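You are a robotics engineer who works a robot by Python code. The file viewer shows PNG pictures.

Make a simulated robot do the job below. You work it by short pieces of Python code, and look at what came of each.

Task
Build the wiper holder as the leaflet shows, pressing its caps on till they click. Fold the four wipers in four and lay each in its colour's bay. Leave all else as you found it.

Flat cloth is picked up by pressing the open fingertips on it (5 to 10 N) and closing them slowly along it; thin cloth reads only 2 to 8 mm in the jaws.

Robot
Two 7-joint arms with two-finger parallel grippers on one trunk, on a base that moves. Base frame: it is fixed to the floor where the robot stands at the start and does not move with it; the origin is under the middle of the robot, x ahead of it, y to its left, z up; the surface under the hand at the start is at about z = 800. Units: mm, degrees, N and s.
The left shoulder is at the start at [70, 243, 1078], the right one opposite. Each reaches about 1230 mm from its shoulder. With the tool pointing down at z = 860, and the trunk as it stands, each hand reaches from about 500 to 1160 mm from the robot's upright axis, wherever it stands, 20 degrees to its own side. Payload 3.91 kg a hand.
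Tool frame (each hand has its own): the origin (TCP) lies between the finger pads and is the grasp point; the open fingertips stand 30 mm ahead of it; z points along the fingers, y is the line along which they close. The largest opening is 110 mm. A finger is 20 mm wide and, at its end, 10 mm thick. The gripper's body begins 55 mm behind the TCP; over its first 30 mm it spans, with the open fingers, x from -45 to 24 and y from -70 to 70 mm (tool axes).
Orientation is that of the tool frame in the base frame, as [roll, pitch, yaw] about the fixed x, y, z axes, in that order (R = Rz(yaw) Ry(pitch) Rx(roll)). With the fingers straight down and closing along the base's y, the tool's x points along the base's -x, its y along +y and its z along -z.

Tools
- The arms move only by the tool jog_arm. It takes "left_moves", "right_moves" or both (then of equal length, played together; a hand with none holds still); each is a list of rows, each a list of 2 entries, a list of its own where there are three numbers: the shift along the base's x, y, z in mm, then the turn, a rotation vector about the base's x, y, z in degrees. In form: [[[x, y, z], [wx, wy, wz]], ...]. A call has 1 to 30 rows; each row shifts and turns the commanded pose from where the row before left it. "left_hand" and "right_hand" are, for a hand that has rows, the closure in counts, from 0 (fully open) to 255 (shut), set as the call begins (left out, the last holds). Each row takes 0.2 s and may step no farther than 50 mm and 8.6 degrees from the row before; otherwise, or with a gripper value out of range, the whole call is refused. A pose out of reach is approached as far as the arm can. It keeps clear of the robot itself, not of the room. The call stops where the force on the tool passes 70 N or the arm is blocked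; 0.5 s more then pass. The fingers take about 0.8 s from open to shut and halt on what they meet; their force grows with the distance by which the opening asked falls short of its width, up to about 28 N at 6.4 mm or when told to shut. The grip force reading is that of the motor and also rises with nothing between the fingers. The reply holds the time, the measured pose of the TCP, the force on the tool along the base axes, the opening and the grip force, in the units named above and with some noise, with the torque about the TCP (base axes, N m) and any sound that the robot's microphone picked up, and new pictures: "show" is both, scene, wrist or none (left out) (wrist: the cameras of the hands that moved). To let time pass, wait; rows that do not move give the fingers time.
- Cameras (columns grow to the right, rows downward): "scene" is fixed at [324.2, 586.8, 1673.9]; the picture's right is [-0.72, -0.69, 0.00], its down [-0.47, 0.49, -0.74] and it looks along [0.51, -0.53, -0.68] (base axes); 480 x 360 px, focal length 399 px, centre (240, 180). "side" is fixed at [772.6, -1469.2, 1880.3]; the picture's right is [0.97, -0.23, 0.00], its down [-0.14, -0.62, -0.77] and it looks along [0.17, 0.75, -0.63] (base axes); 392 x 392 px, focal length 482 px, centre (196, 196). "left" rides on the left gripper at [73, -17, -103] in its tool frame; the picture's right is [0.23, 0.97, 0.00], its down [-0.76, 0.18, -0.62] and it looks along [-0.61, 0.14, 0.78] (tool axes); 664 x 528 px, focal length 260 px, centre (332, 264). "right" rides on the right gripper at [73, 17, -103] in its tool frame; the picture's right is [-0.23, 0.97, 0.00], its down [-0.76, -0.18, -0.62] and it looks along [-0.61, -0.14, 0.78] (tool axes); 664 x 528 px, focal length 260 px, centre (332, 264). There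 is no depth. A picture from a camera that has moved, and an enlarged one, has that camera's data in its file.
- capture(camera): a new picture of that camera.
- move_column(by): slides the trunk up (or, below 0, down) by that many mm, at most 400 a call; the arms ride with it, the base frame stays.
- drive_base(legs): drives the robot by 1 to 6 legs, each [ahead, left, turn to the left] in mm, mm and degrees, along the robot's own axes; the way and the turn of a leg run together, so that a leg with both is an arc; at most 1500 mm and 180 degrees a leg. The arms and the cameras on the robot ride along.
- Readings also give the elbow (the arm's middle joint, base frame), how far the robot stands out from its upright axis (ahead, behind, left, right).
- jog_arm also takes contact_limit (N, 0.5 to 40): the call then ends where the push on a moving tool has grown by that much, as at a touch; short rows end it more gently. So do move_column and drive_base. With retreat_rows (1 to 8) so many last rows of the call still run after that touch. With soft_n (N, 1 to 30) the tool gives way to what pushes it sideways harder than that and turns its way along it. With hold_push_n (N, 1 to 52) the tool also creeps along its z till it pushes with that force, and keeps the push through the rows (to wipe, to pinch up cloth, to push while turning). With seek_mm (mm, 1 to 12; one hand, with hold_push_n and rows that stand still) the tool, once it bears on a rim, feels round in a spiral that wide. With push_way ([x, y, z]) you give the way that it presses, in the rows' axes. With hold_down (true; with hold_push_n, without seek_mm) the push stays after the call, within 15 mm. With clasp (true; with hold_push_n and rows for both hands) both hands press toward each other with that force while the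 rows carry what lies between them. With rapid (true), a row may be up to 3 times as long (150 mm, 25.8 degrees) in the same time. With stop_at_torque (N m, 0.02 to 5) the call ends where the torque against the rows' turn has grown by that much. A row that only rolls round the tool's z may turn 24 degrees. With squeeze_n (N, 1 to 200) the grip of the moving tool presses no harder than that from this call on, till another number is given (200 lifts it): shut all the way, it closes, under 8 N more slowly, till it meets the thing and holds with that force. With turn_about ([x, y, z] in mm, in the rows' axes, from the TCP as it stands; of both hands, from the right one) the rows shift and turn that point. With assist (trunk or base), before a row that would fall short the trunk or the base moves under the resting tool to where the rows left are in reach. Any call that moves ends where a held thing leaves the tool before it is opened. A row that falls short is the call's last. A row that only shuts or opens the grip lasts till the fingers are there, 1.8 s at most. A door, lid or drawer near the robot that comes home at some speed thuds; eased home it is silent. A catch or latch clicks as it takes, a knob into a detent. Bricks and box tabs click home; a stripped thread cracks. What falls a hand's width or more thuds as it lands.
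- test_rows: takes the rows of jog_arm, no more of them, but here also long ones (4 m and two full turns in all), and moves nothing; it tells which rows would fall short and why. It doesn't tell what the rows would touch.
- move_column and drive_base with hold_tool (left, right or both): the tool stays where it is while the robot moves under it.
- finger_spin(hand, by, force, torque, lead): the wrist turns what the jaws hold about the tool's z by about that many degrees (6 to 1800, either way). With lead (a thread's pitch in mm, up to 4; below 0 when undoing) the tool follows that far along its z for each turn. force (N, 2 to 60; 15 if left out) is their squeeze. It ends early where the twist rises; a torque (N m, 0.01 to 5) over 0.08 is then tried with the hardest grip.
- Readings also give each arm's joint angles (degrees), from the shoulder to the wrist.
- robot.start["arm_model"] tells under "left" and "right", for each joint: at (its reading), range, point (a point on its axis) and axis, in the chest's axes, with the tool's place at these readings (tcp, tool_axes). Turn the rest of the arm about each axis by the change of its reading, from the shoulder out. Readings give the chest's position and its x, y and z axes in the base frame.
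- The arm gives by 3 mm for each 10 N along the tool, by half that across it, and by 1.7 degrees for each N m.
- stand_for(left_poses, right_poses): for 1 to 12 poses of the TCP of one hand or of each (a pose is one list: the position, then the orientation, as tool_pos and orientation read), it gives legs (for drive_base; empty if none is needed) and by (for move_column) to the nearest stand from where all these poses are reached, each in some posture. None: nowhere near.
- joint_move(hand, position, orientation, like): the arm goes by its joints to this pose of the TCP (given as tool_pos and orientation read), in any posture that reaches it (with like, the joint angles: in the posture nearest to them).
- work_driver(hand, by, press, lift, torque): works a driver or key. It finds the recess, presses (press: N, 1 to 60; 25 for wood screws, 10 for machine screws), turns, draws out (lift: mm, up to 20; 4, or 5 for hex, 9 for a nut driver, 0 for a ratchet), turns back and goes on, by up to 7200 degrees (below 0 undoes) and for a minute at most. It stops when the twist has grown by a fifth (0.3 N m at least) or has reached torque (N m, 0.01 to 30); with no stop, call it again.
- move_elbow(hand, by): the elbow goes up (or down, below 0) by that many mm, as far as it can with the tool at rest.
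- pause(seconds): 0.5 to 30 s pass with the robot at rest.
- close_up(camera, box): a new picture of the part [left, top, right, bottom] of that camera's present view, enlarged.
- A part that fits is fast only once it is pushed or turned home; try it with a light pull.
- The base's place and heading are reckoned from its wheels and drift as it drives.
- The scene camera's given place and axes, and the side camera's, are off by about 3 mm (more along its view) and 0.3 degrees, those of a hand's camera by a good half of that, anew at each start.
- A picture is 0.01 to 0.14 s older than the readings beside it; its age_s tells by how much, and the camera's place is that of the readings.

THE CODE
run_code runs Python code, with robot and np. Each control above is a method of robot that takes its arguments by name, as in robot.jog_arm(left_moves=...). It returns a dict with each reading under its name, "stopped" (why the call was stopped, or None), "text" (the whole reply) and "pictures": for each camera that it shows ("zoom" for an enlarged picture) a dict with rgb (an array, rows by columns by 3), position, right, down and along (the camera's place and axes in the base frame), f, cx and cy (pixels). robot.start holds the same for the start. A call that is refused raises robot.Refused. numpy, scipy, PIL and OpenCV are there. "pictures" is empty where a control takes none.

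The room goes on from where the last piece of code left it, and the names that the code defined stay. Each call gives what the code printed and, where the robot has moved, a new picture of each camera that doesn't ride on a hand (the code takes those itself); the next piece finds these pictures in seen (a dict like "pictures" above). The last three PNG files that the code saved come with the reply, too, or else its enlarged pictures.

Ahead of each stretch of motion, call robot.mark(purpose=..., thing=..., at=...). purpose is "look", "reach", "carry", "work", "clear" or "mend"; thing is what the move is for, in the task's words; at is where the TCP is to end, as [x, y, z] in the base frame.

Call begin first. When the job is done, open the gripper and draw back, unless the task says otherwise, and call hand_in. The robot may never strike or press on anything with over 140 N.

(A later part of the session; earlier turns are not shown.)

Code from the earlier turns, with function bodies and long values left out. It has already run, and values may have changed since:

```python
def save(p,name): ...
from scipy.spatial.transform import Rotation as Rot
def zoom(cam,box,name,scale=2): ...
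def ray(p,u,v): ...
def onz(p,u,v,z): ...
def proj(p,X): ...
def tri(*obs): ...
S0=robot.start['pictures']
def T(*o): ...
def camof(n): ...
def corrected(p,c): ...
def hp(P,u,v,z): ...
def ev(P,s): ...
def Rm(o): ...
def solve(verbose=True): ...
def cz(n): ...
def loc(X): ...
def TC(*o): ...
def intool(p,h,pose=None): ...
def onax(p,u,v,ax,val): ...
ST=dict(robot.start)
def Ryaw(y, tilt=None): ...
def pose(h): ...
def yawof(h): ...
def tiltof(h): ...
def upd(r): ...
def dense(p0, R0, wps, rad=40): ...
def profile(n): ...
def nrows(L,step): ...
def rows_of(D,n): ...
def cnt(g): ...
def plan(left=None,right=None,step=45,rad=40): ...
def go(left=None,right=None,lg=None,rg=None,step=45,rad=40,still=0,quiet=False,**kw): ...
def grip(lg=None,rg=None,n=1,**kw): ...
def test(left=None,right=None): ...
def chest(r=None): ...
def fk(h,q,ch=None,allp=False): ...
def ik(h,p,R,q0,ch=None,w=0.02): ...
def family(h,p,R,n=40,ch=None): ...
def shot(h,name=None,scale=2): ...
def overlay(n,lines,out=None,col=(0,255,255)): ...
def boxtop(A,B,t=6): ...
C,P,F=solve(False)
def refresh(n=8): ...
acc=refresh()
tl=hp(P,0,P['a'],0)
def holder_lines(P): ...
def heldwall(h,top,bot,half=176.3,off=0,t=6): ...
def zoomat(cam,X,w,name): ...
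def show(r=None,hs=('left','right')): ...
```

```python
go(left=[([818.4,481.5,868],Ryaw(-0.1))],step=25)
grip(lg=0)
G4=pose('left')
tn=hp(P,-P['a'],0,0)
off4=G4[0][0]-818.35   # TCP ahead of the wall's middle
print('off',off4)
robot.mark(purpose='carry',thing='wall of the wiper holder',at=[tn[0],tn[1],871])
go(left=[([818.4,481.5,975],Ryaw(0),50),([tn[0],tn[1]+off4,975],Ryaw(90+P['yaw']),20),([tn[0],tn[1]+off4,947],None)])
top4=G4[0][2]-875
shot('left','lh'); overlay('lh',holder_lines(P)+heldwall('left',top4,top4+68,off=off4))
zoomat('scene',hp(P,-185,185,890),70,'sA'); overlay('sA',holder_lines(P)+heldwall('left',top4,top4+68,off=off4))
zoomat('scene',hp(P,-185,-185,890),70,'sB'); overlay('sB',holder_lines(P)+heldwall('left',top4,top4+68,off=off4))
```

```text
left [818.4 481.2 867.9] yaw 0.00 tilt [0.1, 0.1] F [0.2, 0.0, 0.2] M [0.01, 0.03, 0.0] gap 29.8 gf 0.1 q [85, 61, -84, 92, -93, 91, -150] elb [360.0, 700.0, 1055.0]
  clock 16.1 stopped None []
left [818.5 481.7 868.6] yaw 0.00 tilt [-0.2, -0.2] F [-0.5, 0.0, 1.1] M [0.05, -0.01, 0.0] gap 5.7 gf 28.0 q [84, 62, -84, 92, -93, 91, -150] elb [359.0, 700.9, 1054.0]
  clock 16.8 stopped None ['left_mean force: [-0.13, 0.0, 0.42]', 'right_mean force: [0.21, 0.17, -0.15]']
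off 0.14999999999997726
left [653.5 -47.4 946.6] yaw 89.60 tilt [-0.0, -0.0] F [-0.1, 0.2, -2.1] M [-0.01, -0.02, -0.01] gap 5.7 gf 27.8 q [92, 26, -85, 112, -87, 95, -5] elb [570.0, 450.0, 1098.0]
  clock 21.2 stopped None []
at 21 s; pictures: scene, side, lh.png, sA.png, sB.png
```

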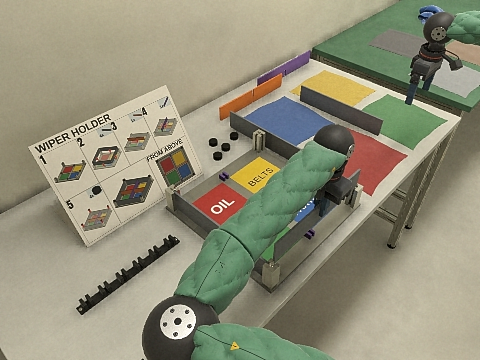

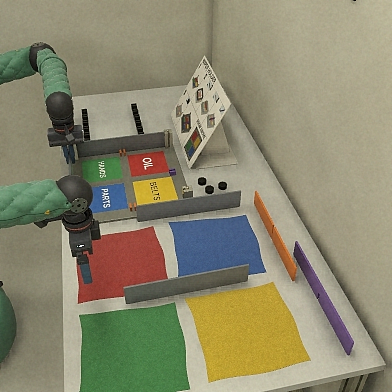

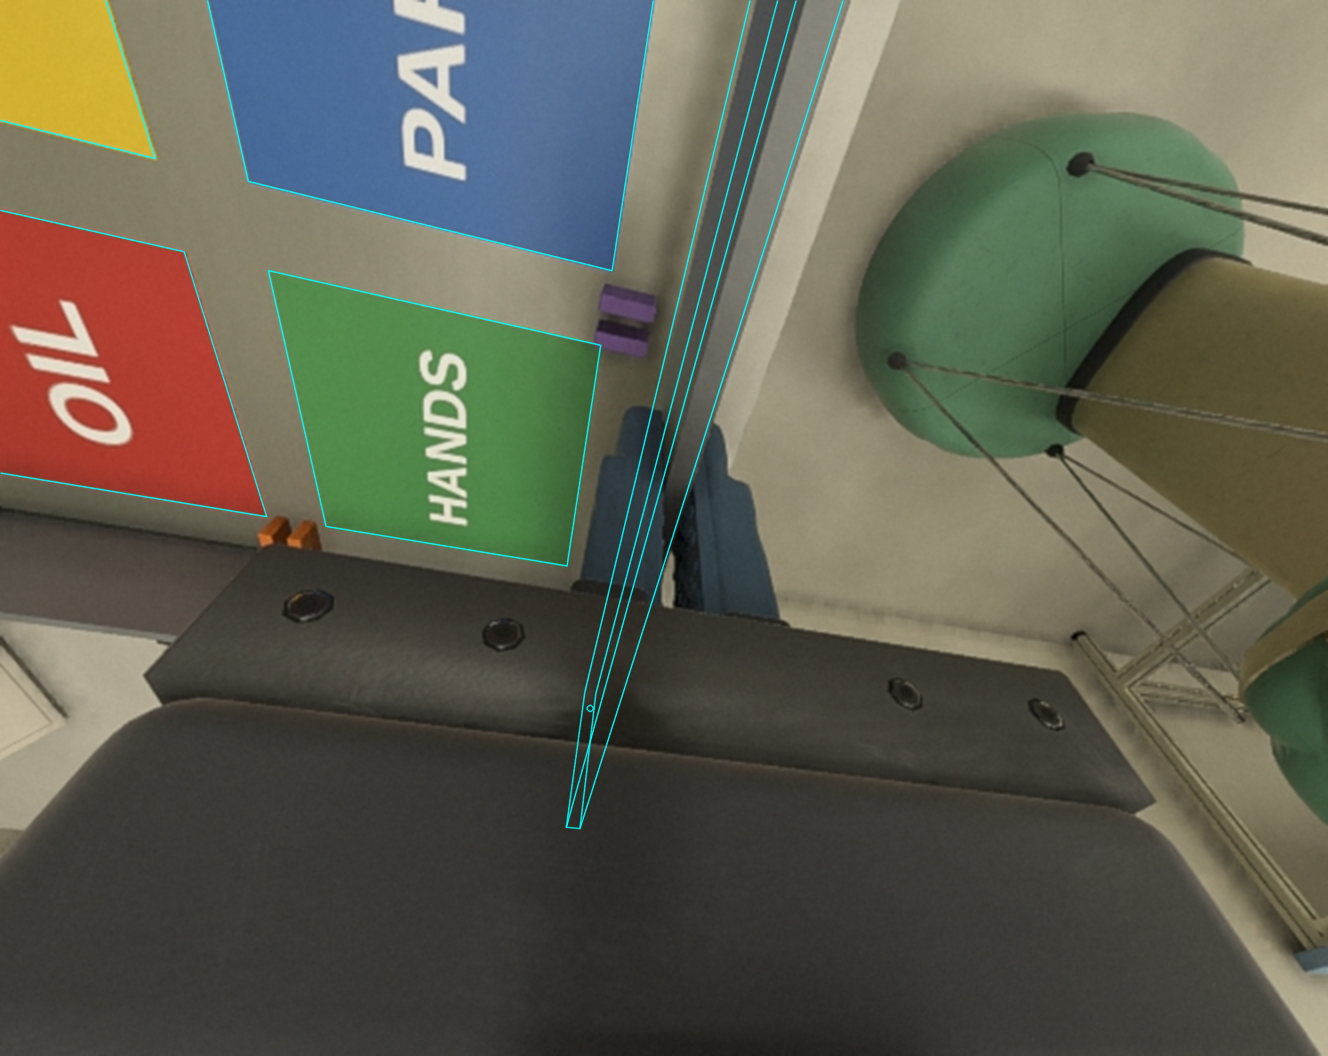

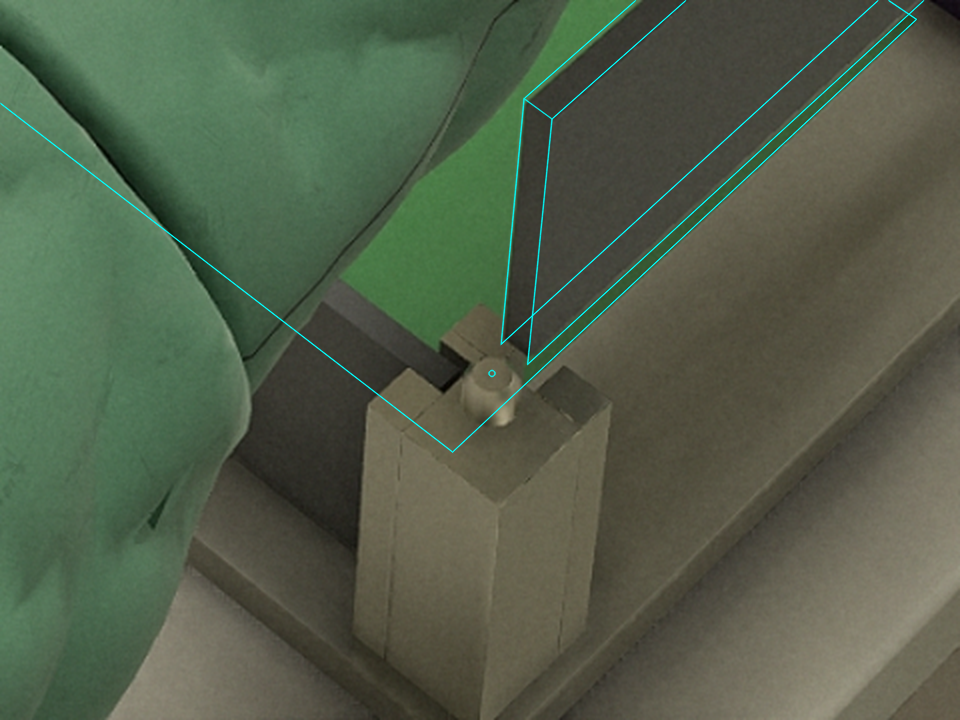

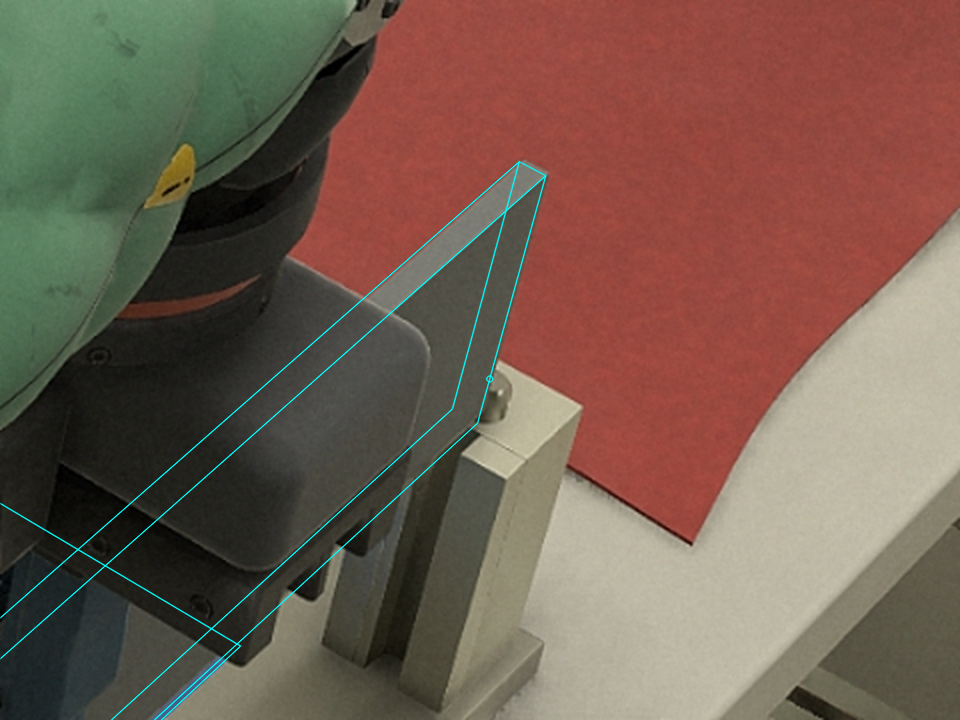

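```python
robot.mark(purpose='work',thing='wall of the wiper holder',at=[tn[0],tn[1],871])
r=go(left=[([tn[0],tn[1]+0.2,943],Ryaw(89.9),1),([tn[0],tn[1]+0.2,869.5],None)],step=8,contact_limit=7)
```

```text
left [653.3 -48.  872.6] yaw 90.10 tilt [0.2, 0.0] F [0.1, 0.0, -1.4] M [0.08, -0.02, -0.03] gap 5.7 gf 27.8 q [88, 26, -88, 112, -92, 92, -4] elb [570.0, 449.9, 1057.0]
  clock 25.3 stopped stopped in row 11 (left hand): the force on the tool changed by as much as was asked; the commanded pose now lies on the row's line, as far along as the tool got ["stopped in row 11 (left hand): the force on the tool changed by as much as was asked; the commanded pose now lies on the row's line, as far along as the tool got"]
at 25 s; pictures: scene, side
```

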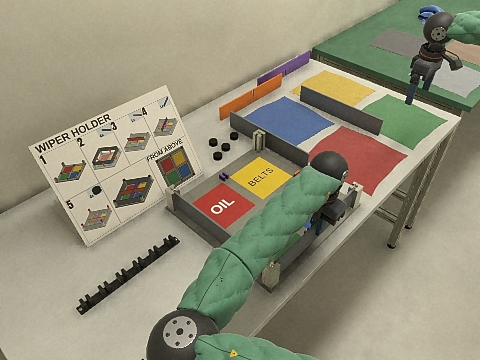

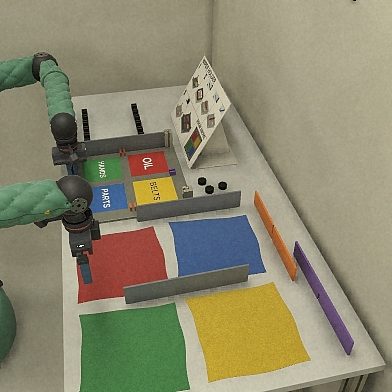

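```python
robot.mark(purpose='clear',thing='wall of the wiper holder',at=[653,-48,990])
grip(lg=30)
go(left=[([653,-48,990],Ryaw(90))])
print(F['W1n'],F['W1f'],F['W2n'],F['W2f'])
qR,e=ik('right',np.array([991,-272,990.]),Ryaw(0),np.array([92,33,-88,65,88,-95,32.]))
print(qR,e)
robot.mark(purpose='reach',thing='wall of the wiper holder',at=[991,-272,864])
r=upd(robot.joint_move(hand='right',position=[991,-272,990],orientation=[180,0,180],like=qR.tolist())); show(r)
shot('right','rw1'); overlay('rw1',[boxtop(F['W1n'],F['W1f'])]+holder_lines(P))
```

```text
left [652.7 -47.3 872.3] yaw 90.10 tilt [0.2, 0.1] F [-0.1, 0.1, 0.1] M [-0.01, -0.03, -0.01] gap 29.8 gf 0.0 q [87, 26, -88, 112, -92, 92, -4] elb [570.0, 451.0, 1057.0]
  clock 25.9 stopped None ['left_mean force: [-0.09, 0.05, -0.71]', 'right_mean force: [0.19, 0.17, -0.05]']
left [653.3 -48.2 990.5] yaw 90.00 tilt [-0.4, 0.1] F [-0.2, 0.0, 0.0] M [0.01, -0.01, -0.02] gap 29.8 gf 0.0 q [94, 26, -82, 111, -84, 97, -4] elb [570.0, 447.0, 1115.0]
  clock 27.0 stopped None []
[ 844.2 -271.7  869.2] [1196.4 -272.   869.2] [ 768.8 -600.4  869.4] [1120.5 -595.8  869.7]
[ 94.4  31.7 -86.1  62.8  90.4 -97.3  31.2] 0.0005610423168291703
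left [653.5 -47.9 989.9] yaw 90.10 tilt [-0.4, 0.1] F [-0.2, 0.1, 0.0] M [0.0, -0.02, 0.0] gap 29.8 gf 0.1 q [94, 26, -82, 111, -84, 97, -4] elb [571.0, 446.0, 1117.0]
right [ 991.2 -271.9  990. ] yaw -0.20 tilt [0.4, -0.1] F [0.2, 0.1, -0.3] M [-0.01, 0.03, 0.0] gap 110.0 gf 0.2 q [93, 33, -81, 66, 88, -99, 33] elb [543.0, -506.0, 1106.0]
  clock 35.7 stopped None []
at 36 s; pictures: scene, side, rw1.png
```

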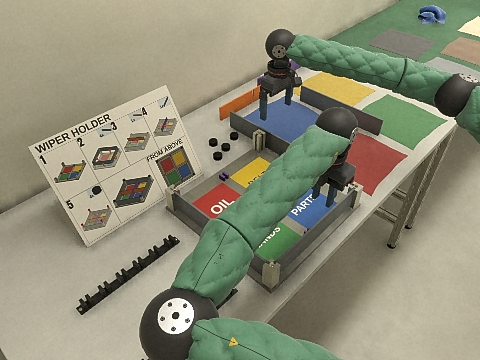

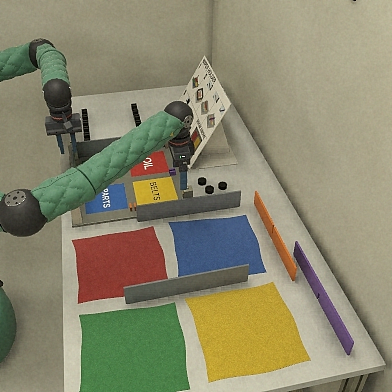

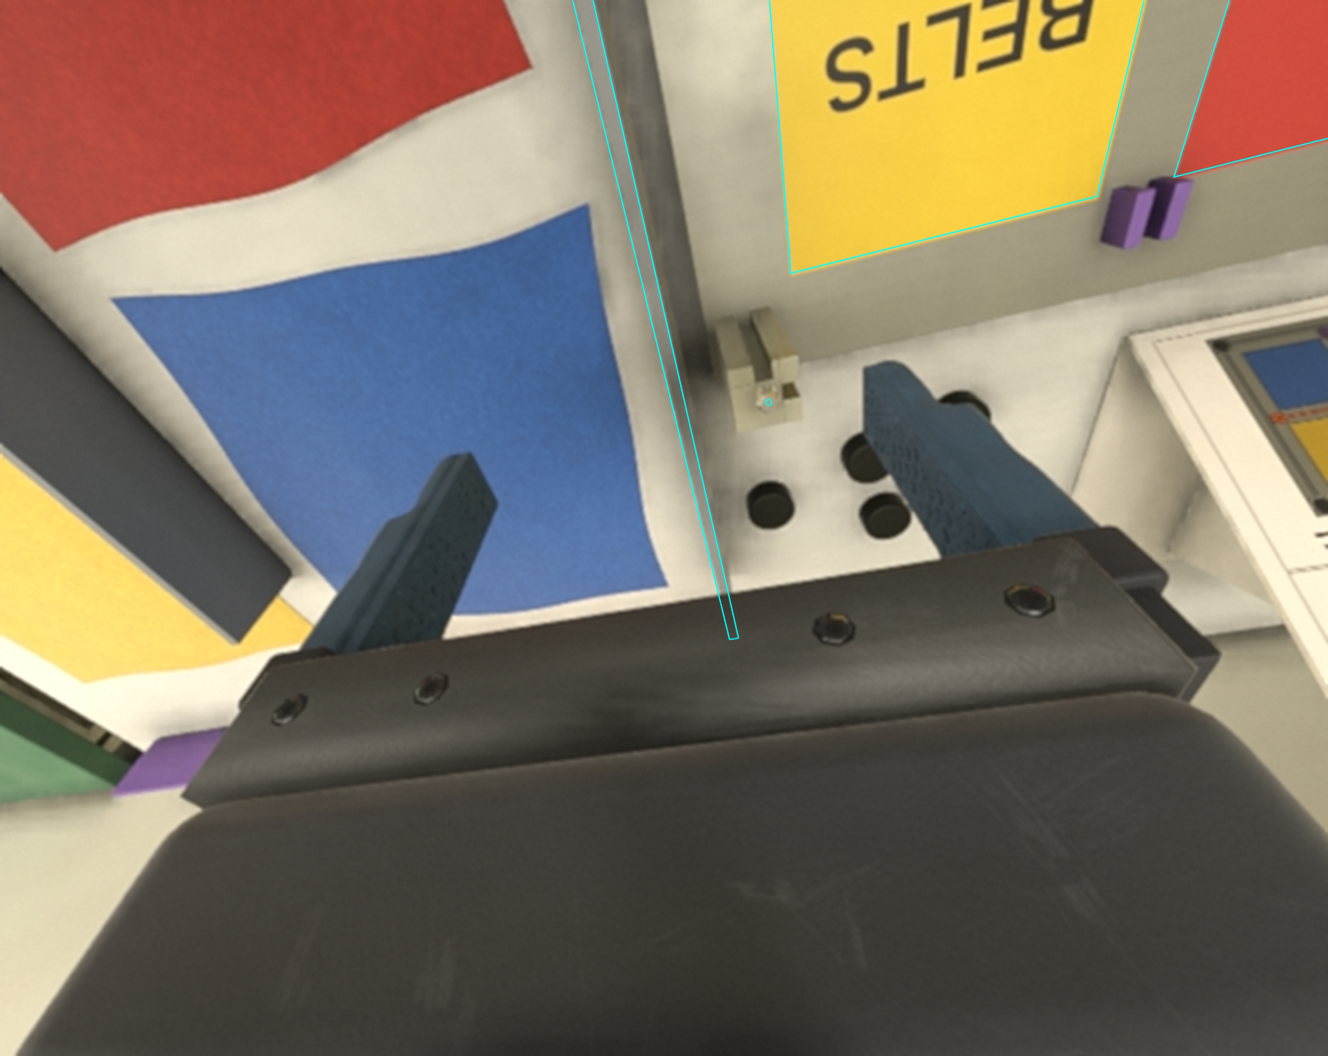

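```python
go(right=[([991,-271.9,930],Ryaw(0),10),([991,-271.9,862],Ryaw(0))],rg=22,step=22)
grip(rg=0)
G1=pose('right'); c1=(F['W1n']+F['W1f'])/2
off1=G1[0][0]-c1[0]; top1=G1[0][2]-869.2; print(off1,top1)
tf=hp(P,P['a'],0,0)
robot.mark(purpose='carry',thing='wall of the wiper holder',at=[tf[0],tf[1]+off1,871])
go(right=[([991,-271.9,972],Ryaw(0),25),([995,-240,975],Ryaw(65),30),([tf[0],tf[1]+off1,972],Ryaw(90+P['yaw']),15),([tf[0],tf[1]+off1,948],None)],step=40)
HW=heldwall('right',top1,top1+68,off=off1)
shot('right','rh'); overlay('rh',holder_lines(P)+HW)
zoomat('scene',hp(P,185,185,900),70,'sA'); overlay('sA',holder_lines(P)+HW)
zoomat('side',hp(P,185,-185,900),60,'dB'); overlay('dB',holder_lines(P)+HW)
```

```text
right [ 991.2 -272.1  861.5] yaw 0.40 tilt [-0.1, 0.1] F [0.3, 0.1, 0.1] M [-0.01, 0.04, 0.01] gap 22.3 gf 0.1 q [86, 34, -84, 67, 85, -92, 32] elb [540.0, -510.0, 1049.0]
  clock 37.7 stopped None []
right [ 991.  -271.4  862.6] yaw 0.20 tilt [-0.0, 0.2] F [-0.2, 0.4, -0.3] M [-0.04, -0.05, -0.05] gap 5.7 gf 27.9 q [86, 34, -84, 67, 85, -92, 33] elb [541.0, -510.0, 1049.0]
  clock 38.5 stopped None ['left_mean force: [-0.06, -0.09, 0.0]', 'right_mean force: [-0.04, 0.17, -0.11]']
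-29.323854965580608 -6.600000000000023
right [1022.6  -79.3  948.2] yaw 89.80 tilt [-0.2, -0.4] F [0.1, 0.4, -2.1] M [-0.1, 0.02, 0.0] gap 5.7 gf 28.0 q [92, 17, -84, 56, 87, -96, -51] elb [598.0, -362.0, 1098.0]
  clock 43.4 stopped None []
at 43 s; pictures: scene, side, rh.png, sA.png, dB.png
```

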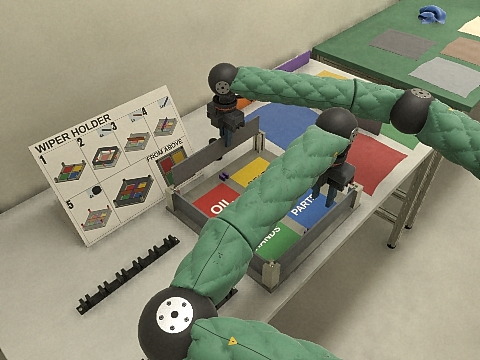

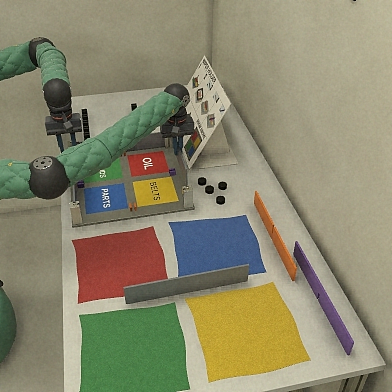

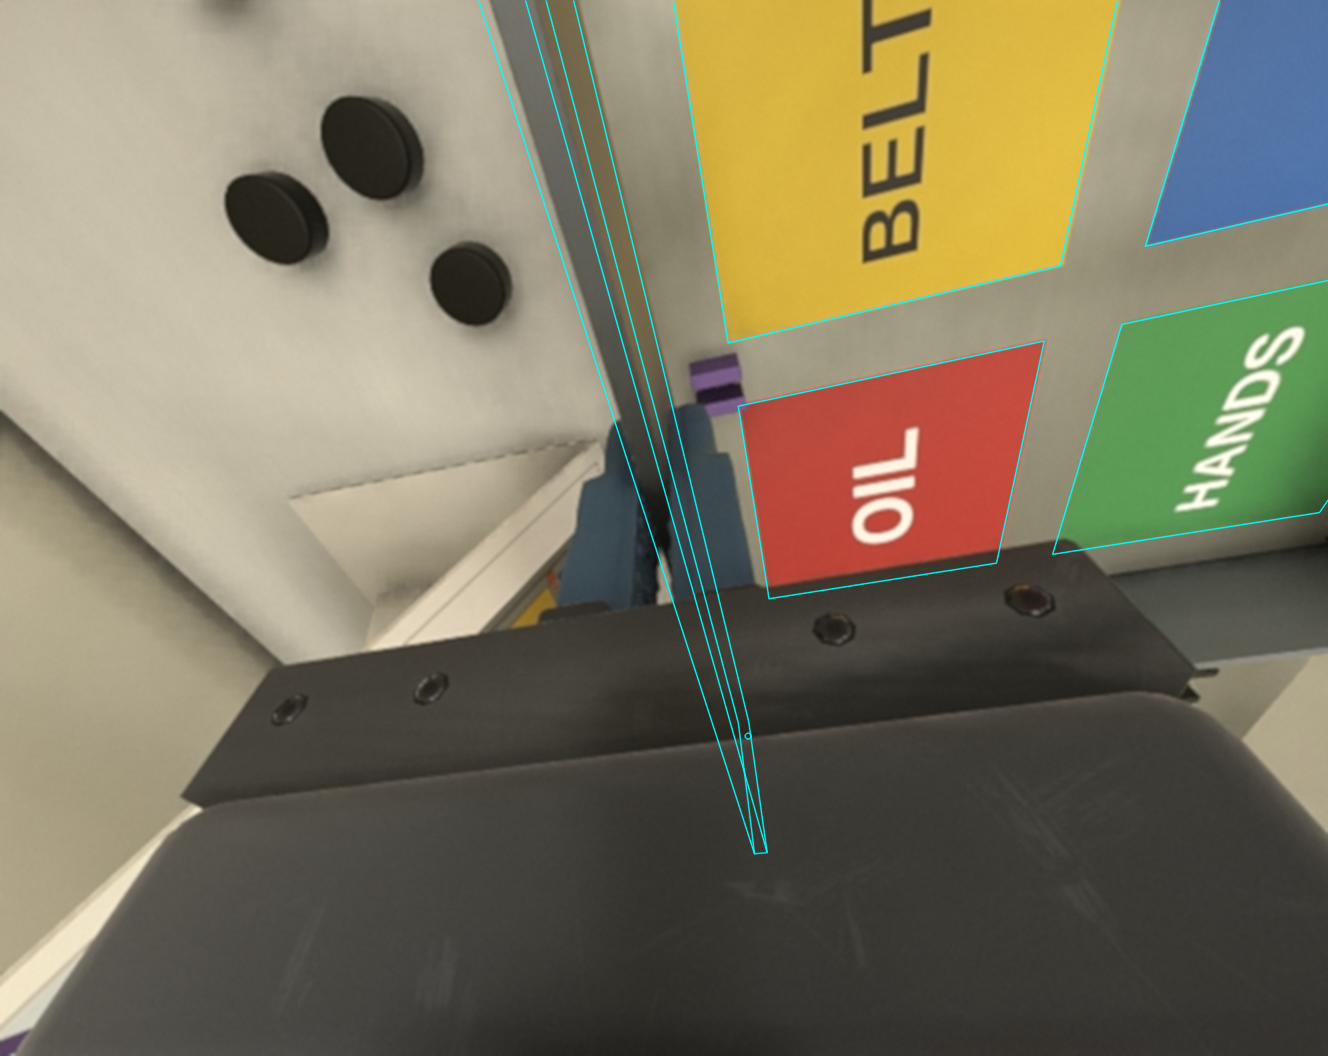

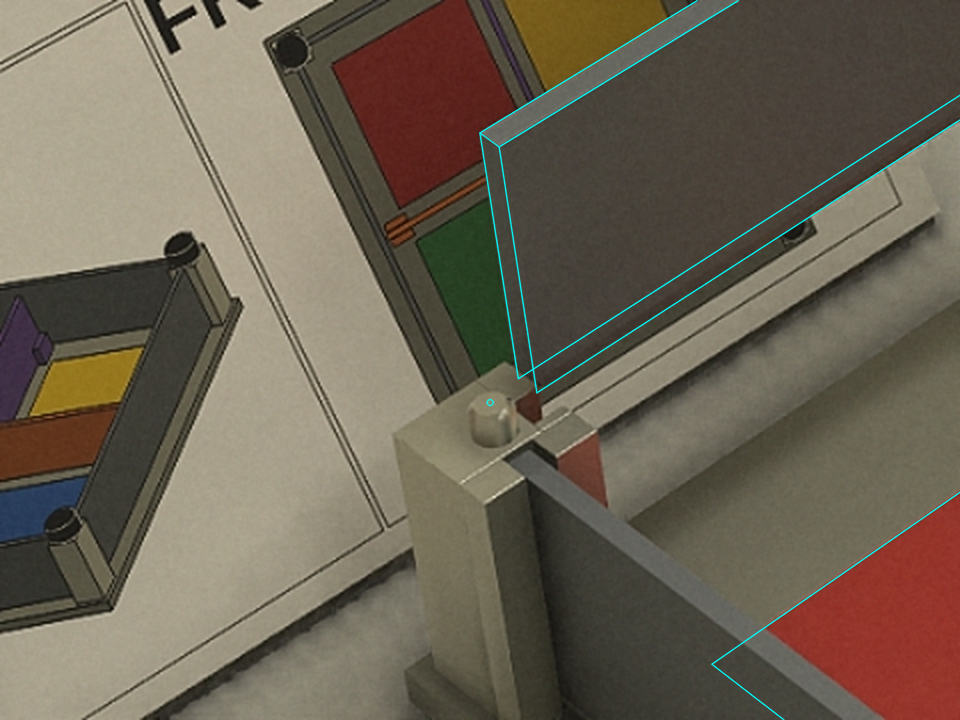

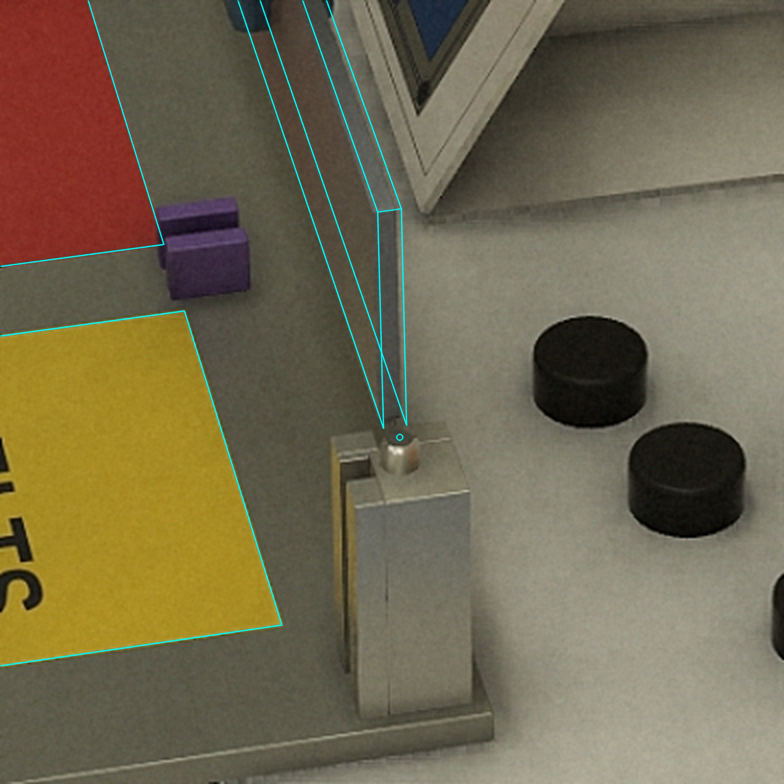

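```python
robot.mark(purpose='work',thing='wall of the wiper holder',at=[tf[0],tf[1]+off1,871])
r=go(right=[([tf[0],tf[1]+off1,944],Ryaw(89.93),1),([tf[0],tf[1]+off1,869.5],None)],step=8,contact_limit=7)
```

```text
right [1022.6  -77.2  872.5] yaw 89.90 tilt [0.0, 0.0] F [0.9, 0.3, -0.4] M [-0.09, 0.0, 0.05] gap 5.7 gf 28.3 q [88, 17, -85, 56, 85, -92, -51] elb [598.0, -362.0, 1059.0]
  clock 47.6 stopped stopped in row 12 (right hand): the force on the tool changed by as much as was asked; the commanded pose now lies on the row's line, as far along as the tool got ["stopped in row 12 (right hand): the force on the tool changed by as much as was asked; the commanded pose now lies on the row's line, as far along as the tool got"]
at 48 s; pictures: scene, side
```

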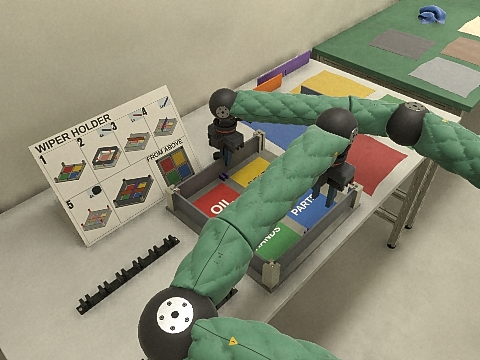

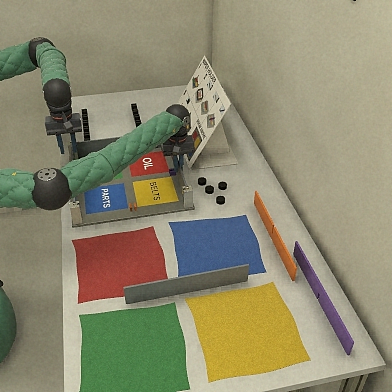

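```python
robot.mark(purpose='clear',thing='wall of the wiper holder',at=[1022.6,-77,945])
grip(rg=26)
c2=(F['W2n']+F['W2f'])/2; y2=np.degrees(np.arctan2(*(F['W2f']-F['W2n'])[[1,0]])); print(c2,y2)
robot.mark(purpose='reach',thing='wall of the wiper holder',at=[c2[0],c2[1],862])
go(right=[([1022.6,-77,950],None,25),([c2[0],c2[1],950],Ryaw(y2),30),([c2[0],c2[1],908],None)])
shot('right','rw2'); overlay('rw2',[boxtop(F['W2n'],F['W2f'])]+[[F[k]] for k in F if k.startswith('c_')])
```

```text
right [1022.6  -77.2  871.6] yaw 89.90 tilt [0.1, 0.1] F [0.3, 0.2, -0.4] M [-0.03, 0.04, 0.01] gap 25.8 gf 0.0 q [88, 17, -85, 56, 85, -92, -51] elb [598.0, -362.0, 1058.0]
  clock 48.1 stopped None ['left_mean force: [-0.03, 0.0, -0.06]', 'right_mean force: [0.35, 0.02, 0.05]']
[ 944.7 -598.1  869.5] 0.7516329641432062
right [ 944.9 -596.6  908.5] yaw 1.00 tilt [0.2, -0.1] F [0.2, 0.1, -0.1] M [-0.01, 0.03, 0.0] gap 25.8 gf 0.1 q [88, 51, -82, 62, 86, -94, 9] elb [436.0, -642.0, 1070.0]
  clock 52.4 stopped None []
at 52 s; pictures: scene, side, rw2.png
```

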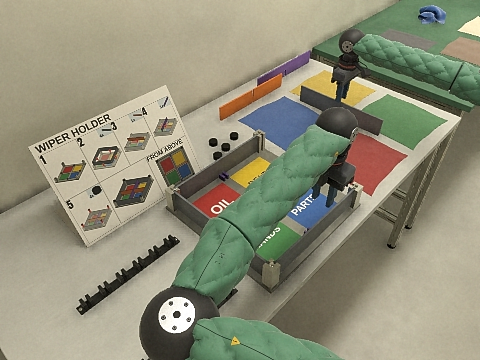

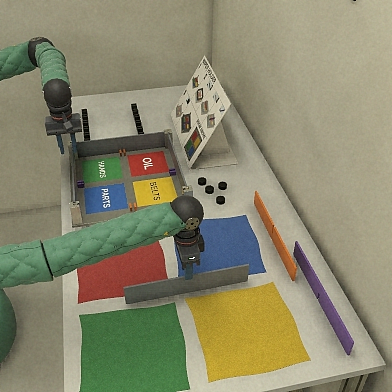

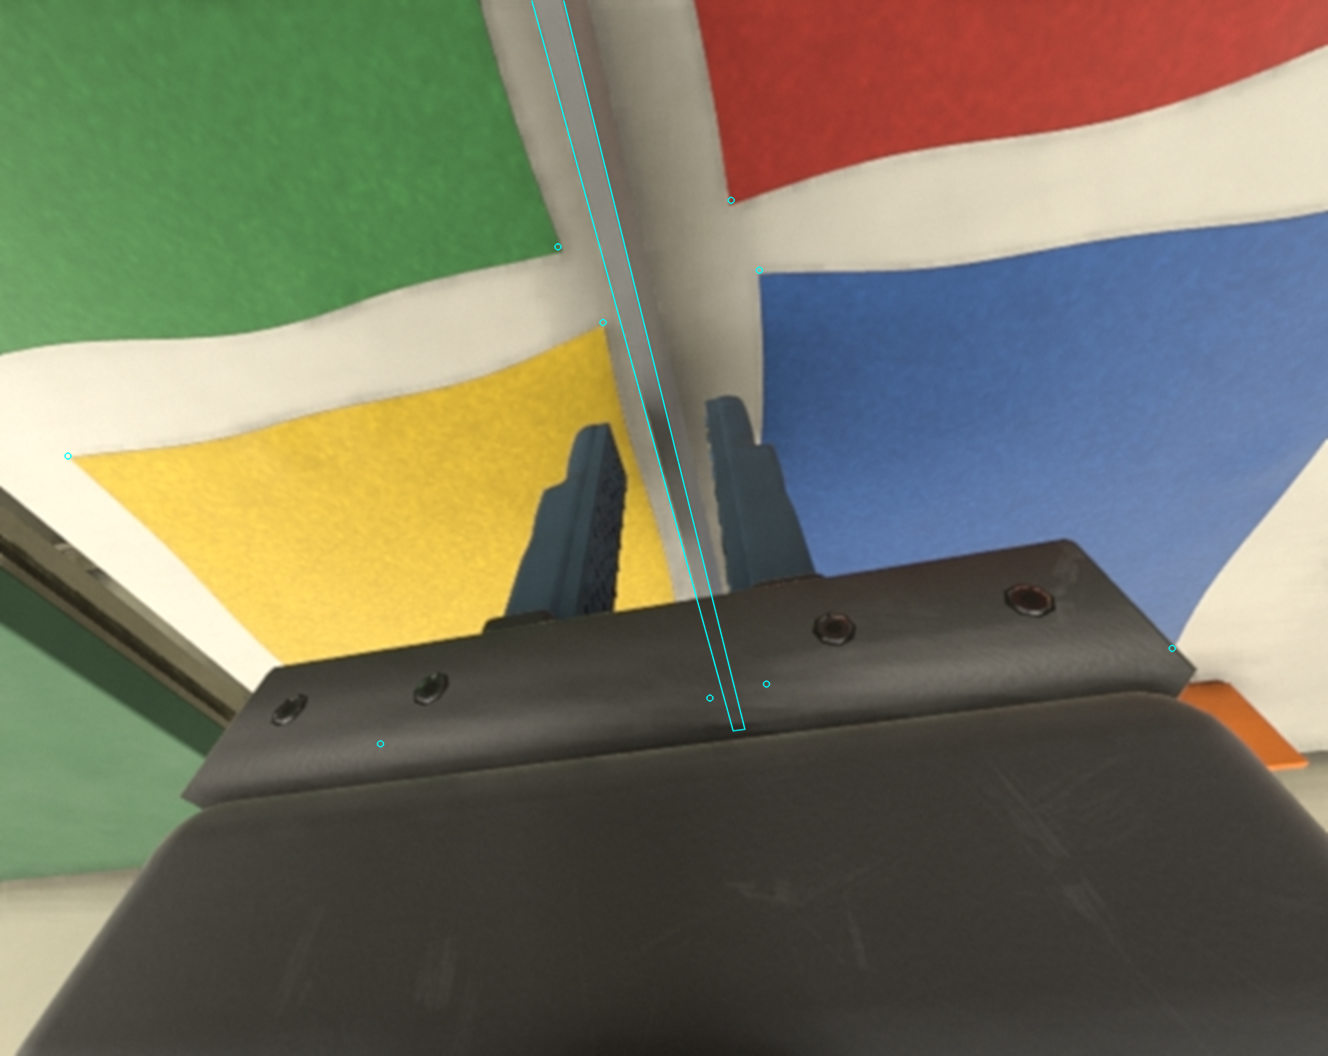

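```python
go(right=[([c2[0],c2[1]+0.2,862],Ryaw(y2))],step=22)
grip(rg=0)
G2=pose('right'); off2=G2[0][0]-c2[0]; top2=G2[0][2]-869.5; print(off2,top2)
tr=hp(P,0,-P['a'],0)
robot.mark(purpose='carry',thing='wall of the wiper holder',at=[tr[0],tr[1],871])
go(right=[([c2[0]-20,c2[1]+60,968],None,60),([tr[0]+off2,tr[1],970],Ryaw(P['yaw']),18),([tr[0]+off2,tr[1],948],None)],step=42)
HW=heldwall('right',top2,top2+68,off=off2)
shot('right','rh'); overlay('rh',holder_lines(P)+HW)
zoomat('side',hp(P,-185,-185,900),60,'dA'); overlay('dA',holder_lines(P)+HW)
zoomat('side',hp(P,185,-185,900),60,'dB'); overlay('dB',holder_lines(P)+HW)
```

```text
right [ 944.2 -598.1  861.7] yaw 0.50 tilt [-0.4, -0.0] F [0.1, -0.1, -0.1] M [0.01, 0.02, 0.0] gap 25.8 gf 0.2 q [85, 52, -82, 62, 85, -92, 9] elb [435.0, -643.0, 1050.0]
  clock 53.4 stopped None []
right [ 944.  -598.5  861.7] yaw 0.50 tilt [-0.4, -0.0] F [0.3, -0.1, 0.1] M [0.0, 0.13, 0.01] gap 5.7 gf 28.2 q [85, 52, -82, 62, 85, -92, 9] elb [435.0, -643.0, 1050.0]
  clock 54.8 stopped None ['left_mean force: [-0.13, -0.11, -0.1]', 'right_mean force: [0.45, 0.19, -0.1]']
-0.6614010799677317 -7.7999999999999545
right [ 836.9 -232.8  948.8] yaw 0.30 tilt [0.1, -0.1] F [0.1, 0.2, -2.0] M [-0.01, 0.03, 0.0] gap 5.7 gf 28.6 q [89, 44, -81, 95, 90, -98, 51] elb [485.0, -592.0, 1077.0]
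  clock 57.8 stopped None []
at 58 s; pictures: scene, side, rh.png, dA.png, dB.png
```

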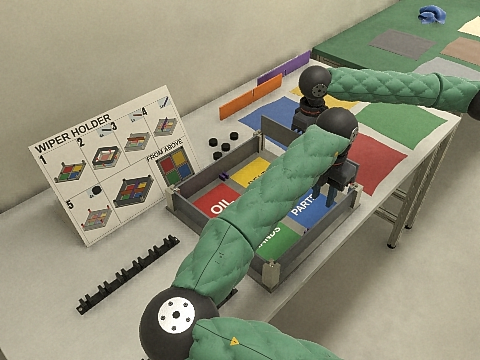

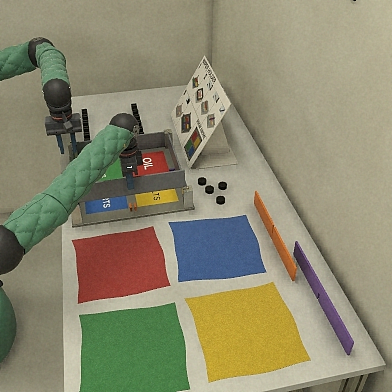

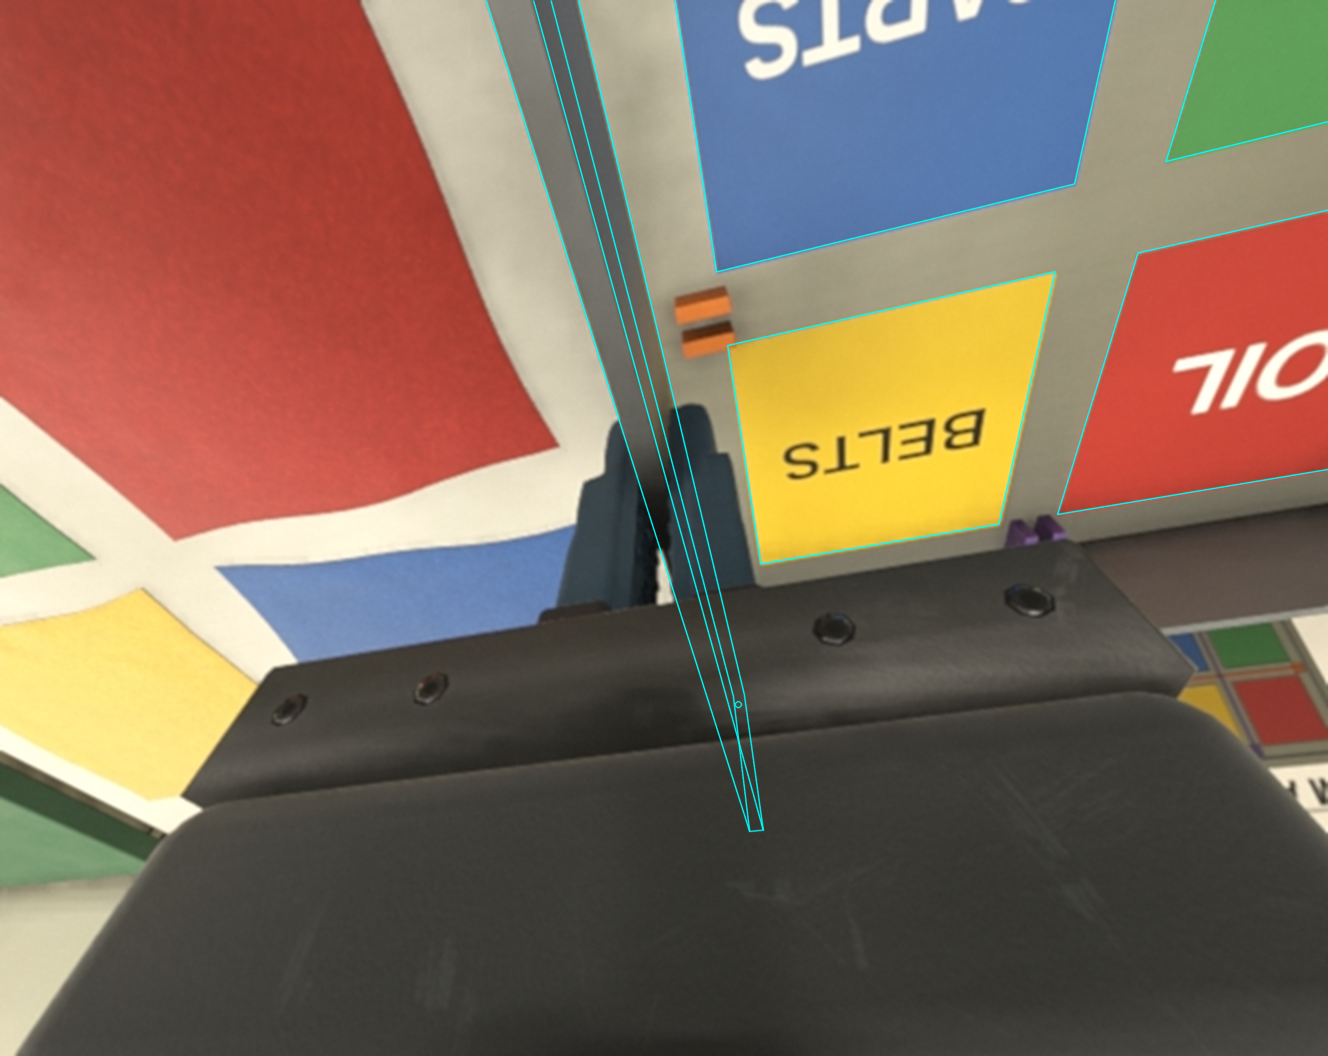

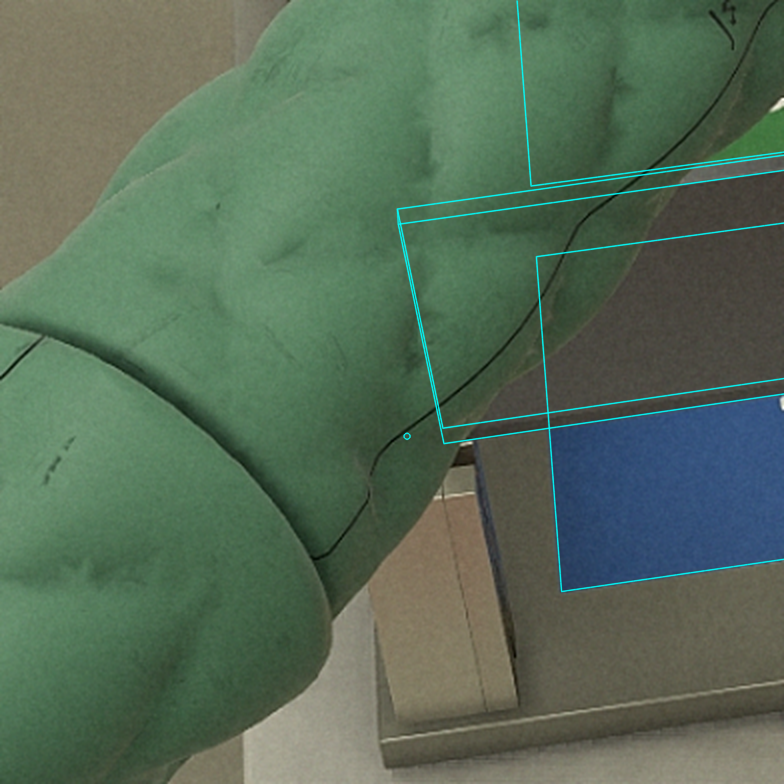

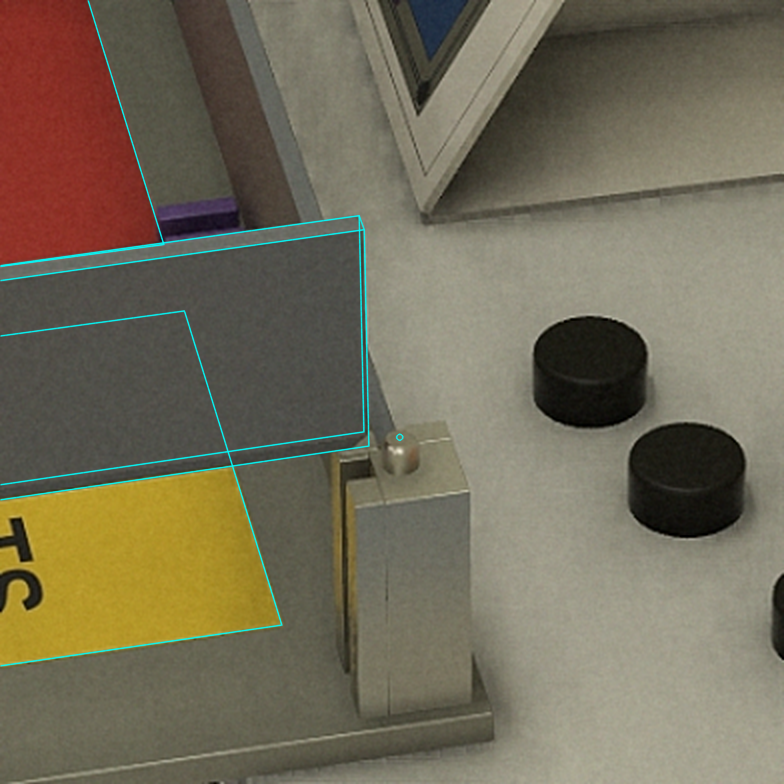

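```python
robot.mark(purpose='work',thing='wall of the wiper holder',at=[tr[0],tr[1],871])
r=go(right=[([tr[0]+off2,tr[1],945],Ryaw(0.0),1),([tr[0]+off2,tr[1],868.5],None)],step=8,contact_limit=7)
def PO(p,yaw): return [*map(float,p),*Ryaw(yaw).as_euler('xyz',degrees=True).round(2).tolist()]
def sf(L,R):
    a={}
    if L: a['left_poses']=[PO(*x) for x in L]
    if R: a['right_poses']=[PO(*x) for x in R]
    r=robot.stand_for(**a); print(r if r is None else r['text'])
sf([([1250,-451,852],90),([1250,-451,950],90),([838,-48,950],90),([838,-48,862],90)],[([1293,-708,852],90),([1293,-708,950],90),([838,-48,950],0),([838,-48,862],0)])
sf([([1250,-451,852],90),([838,-48,862],90),([653,137,910],0),([1023,137,910],0),([1167,-155,832],0),([1023,-233,910],0),([650,-330,830],90),([1180,-640,830],90)],[([1293,-708,852],90),([1293,-708,950],90),([838,-48,950],0),([838,-48,862],0),([653,-233,910],0),([650,-850,830],0),([650,-550,830],0),([1180,-550,830],0)])
```

```text
right [ 836.4 -233.3  871.6] yaw -0.20 tilt [0.1, -0.0] F [1.2, 0.0, 3.9] M [-0.01, -0.17, -0.02] gap 5.7 gf 28.5 q [84, 44, -83, 95, 86, -93, 51] elb [481.0, -594.0, 1043.0]
  clock 61.6 stopped None []
legs: [[450.0, -450.0, 0.0]]
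by: 300.0
legs: [[450.0, -450.0, 0.0]]
by: 300.0
at 62 s; pictures: scene, side
```

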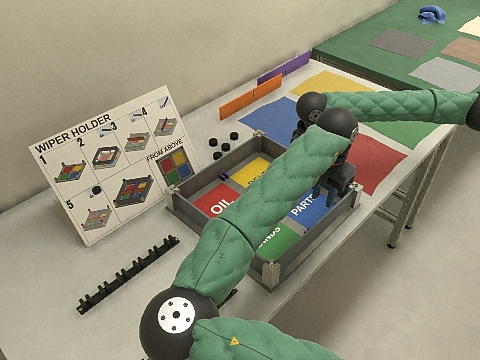

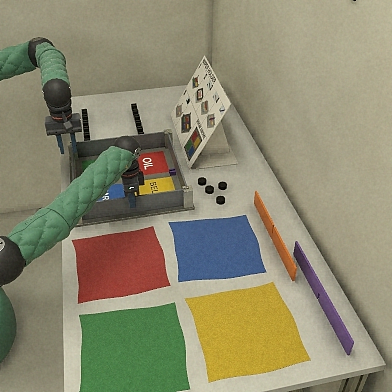

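```python
robot.mark(purpose='clear',thing='wall of the wiper holder',at=[838,-233,990])
grip(rg=26)
def testat(b,left=None,right=None):
    sh=np.array([b[0],b[1],b[2] if len(b)>2 else 0.])
    f=lambda W:[(np.array(p,float)-sh,Ryaw(y)) for p,y in W] if W else None
    test(f(left),f(right))
# (rows start at the present pose; first lift)
for b in [(200,-520),(240,-520),(240,-450),(280,-520)]:
    print('== base',b)
    up=[((836+b[0],-233+b[1],980),0)]
    testat(b,left=[((1250,-451,950),90),((1250,-451,852),90),((1250,-451,950),90),((838,-48,950),90),((838,-48,862),90)],
        right=up+[((1293,-708,950),90),((1293,-708,852),90),((1293,-708,950),90),((838,-48,950),0),((838,-48,862),0)])
```

```text
right [ 836.5 -232.9  871.8] yaw -0.20 tilt [0.2, -0.0] F [0.1, -0.1, -0.3] M [0.02, 0.02, 0.0] gap 25.8 gf 0.0 q [84, 44, -83, 96, 86, -93, 51] elb [481.0, -594.0, 1043.0]
  clock 62.6 stopped None ['left_mean force: [-0.03, 0.01, -0.01]', 'right_mean force: [0.11, -0.07, 0.0]']
== base (200, -520)
left every row is in reach
right right hand would fall short: row 5, 6 (row 5: the arm would meet the other arm; short by 364.0 mm and 41.0 degrees; the last pose is in reach with the trunk moved by 50.0 mm; with assist the robot looks for a place from which the rows are in reach)
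== base (240, -520)
left every row is in reach
right right hand would fall short: row 5, 6 (row 5: the arm would meet the other arm; short by 391.0 mm and 43.0 degrees; the last pose is in reach with the trunk moved by 50.0 mm; with assist the robot looks for a place from which the rows are in reach)
== base (240, -450)
left every row is in reach
right right hand would fall short: row 5, 6 (row 5: the arm would meet the other arm; short by 354.0 mm and 40.0 degrees; the last pose is in reach with the trunk moved by 50.0 mm; with assist the robot looks for a place from which the rows are in reach)
== base (280, -520)
left every row is in reach
right right hand would fall short: row 5, 6 (row 5: the arm would meet the other arm; short by 430.0 mm and 49.0 degrees; the last pose is in reach with the trunk moved by 50.0 mm; with assist the robot looks for a place from which the rows are in reach)
at 63 s; pictures: scene, side
```

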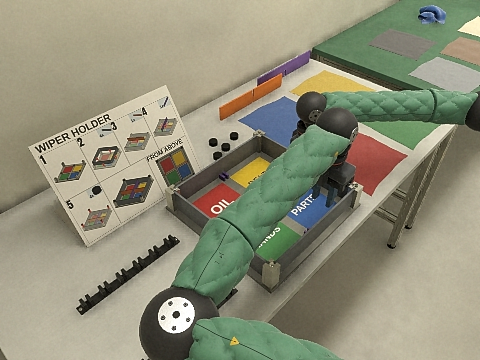

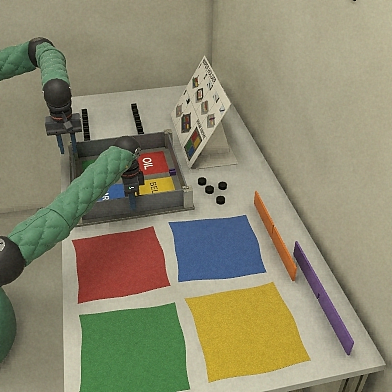

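```python
def test2(left=None,right=None,sh=(0,0,0)):
    a={}
    for h,w in(('left',left),('right',right)):
        if not w: continue
        p,R=pose(h); rows=[]
        for x in w:
            p2=np.array(x[0],float)-sh; R2=x[1] if isinstance(x[1],Rot) else Ryaw(x[1])
            rows.append([(p2-p).tolist(),np.degrees((R2*R.inv()).as_rotvec()).tolist()]); p,R=p2,R2
        a[h+'_moves']=rows
    print(robot.test_rows(**a)['text'])
for b in [(200,-520,0),(200,-450,0)]:
    print('==',b)
    up=((836+b[0],-233+b[1],980),0); l0=((653+b[0],-48+b[1],990),90)
    park=((850,270,1000),90)
    test2([l0,park,park,park,park,park],[up,((1293,-708,950),90),((1293,-708,852),90),((1293,-708,950),90),((838,-48,950),0),((838,-48,862),0)],b)
    for xc,yc in [(765,-437),(765,-747),(1065,-437),(1065,-747)]:
        W=lambda s:[((xc,yc+s*90,900),90),((xc,yc+s*90,830),90),((xc,yc+s*90,990),90),((xc-90,yc+s*90,840),90),((xc+90,yc+s*90,840),90)]
        test2([l0]+W(1),[up]+W(-1),b)
    test2([l0,((1101,-115,950),0),((1101,-115,832),0),((1167,-155,832),0),((1023,137,910),0),((653,137,910),0),((653,-233,910),0),((1023,-233,910),0)],None,b)
```

```text
== (200, -520, 0)
every row is in reach
every row is in reach
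every row is in reach
every row is in reach
every row is in reach
left hand would fall short: row 7 (row 7: joint 4 at its end (1 is at the shoulder); short by 47.0 mm and 0.0 degrees; another posture of the arm reaches the last pose; with assist the robot looks for a place from which the rows are in reach)
== (200, -450, 0)
every row is in reach
every row is in reach
every row is in reach
every row is in reach
every row is in reach
left hand would fall short: row 7 (row 7: joint 4 at its end (1 is at the shoulder); short by 116.0 mm and 0.0 degrees; another posture of the arm reaches the last pose; with assist the robot looks for a place from which the rows are in reach)
at 63 s; pictures: scene, side
```

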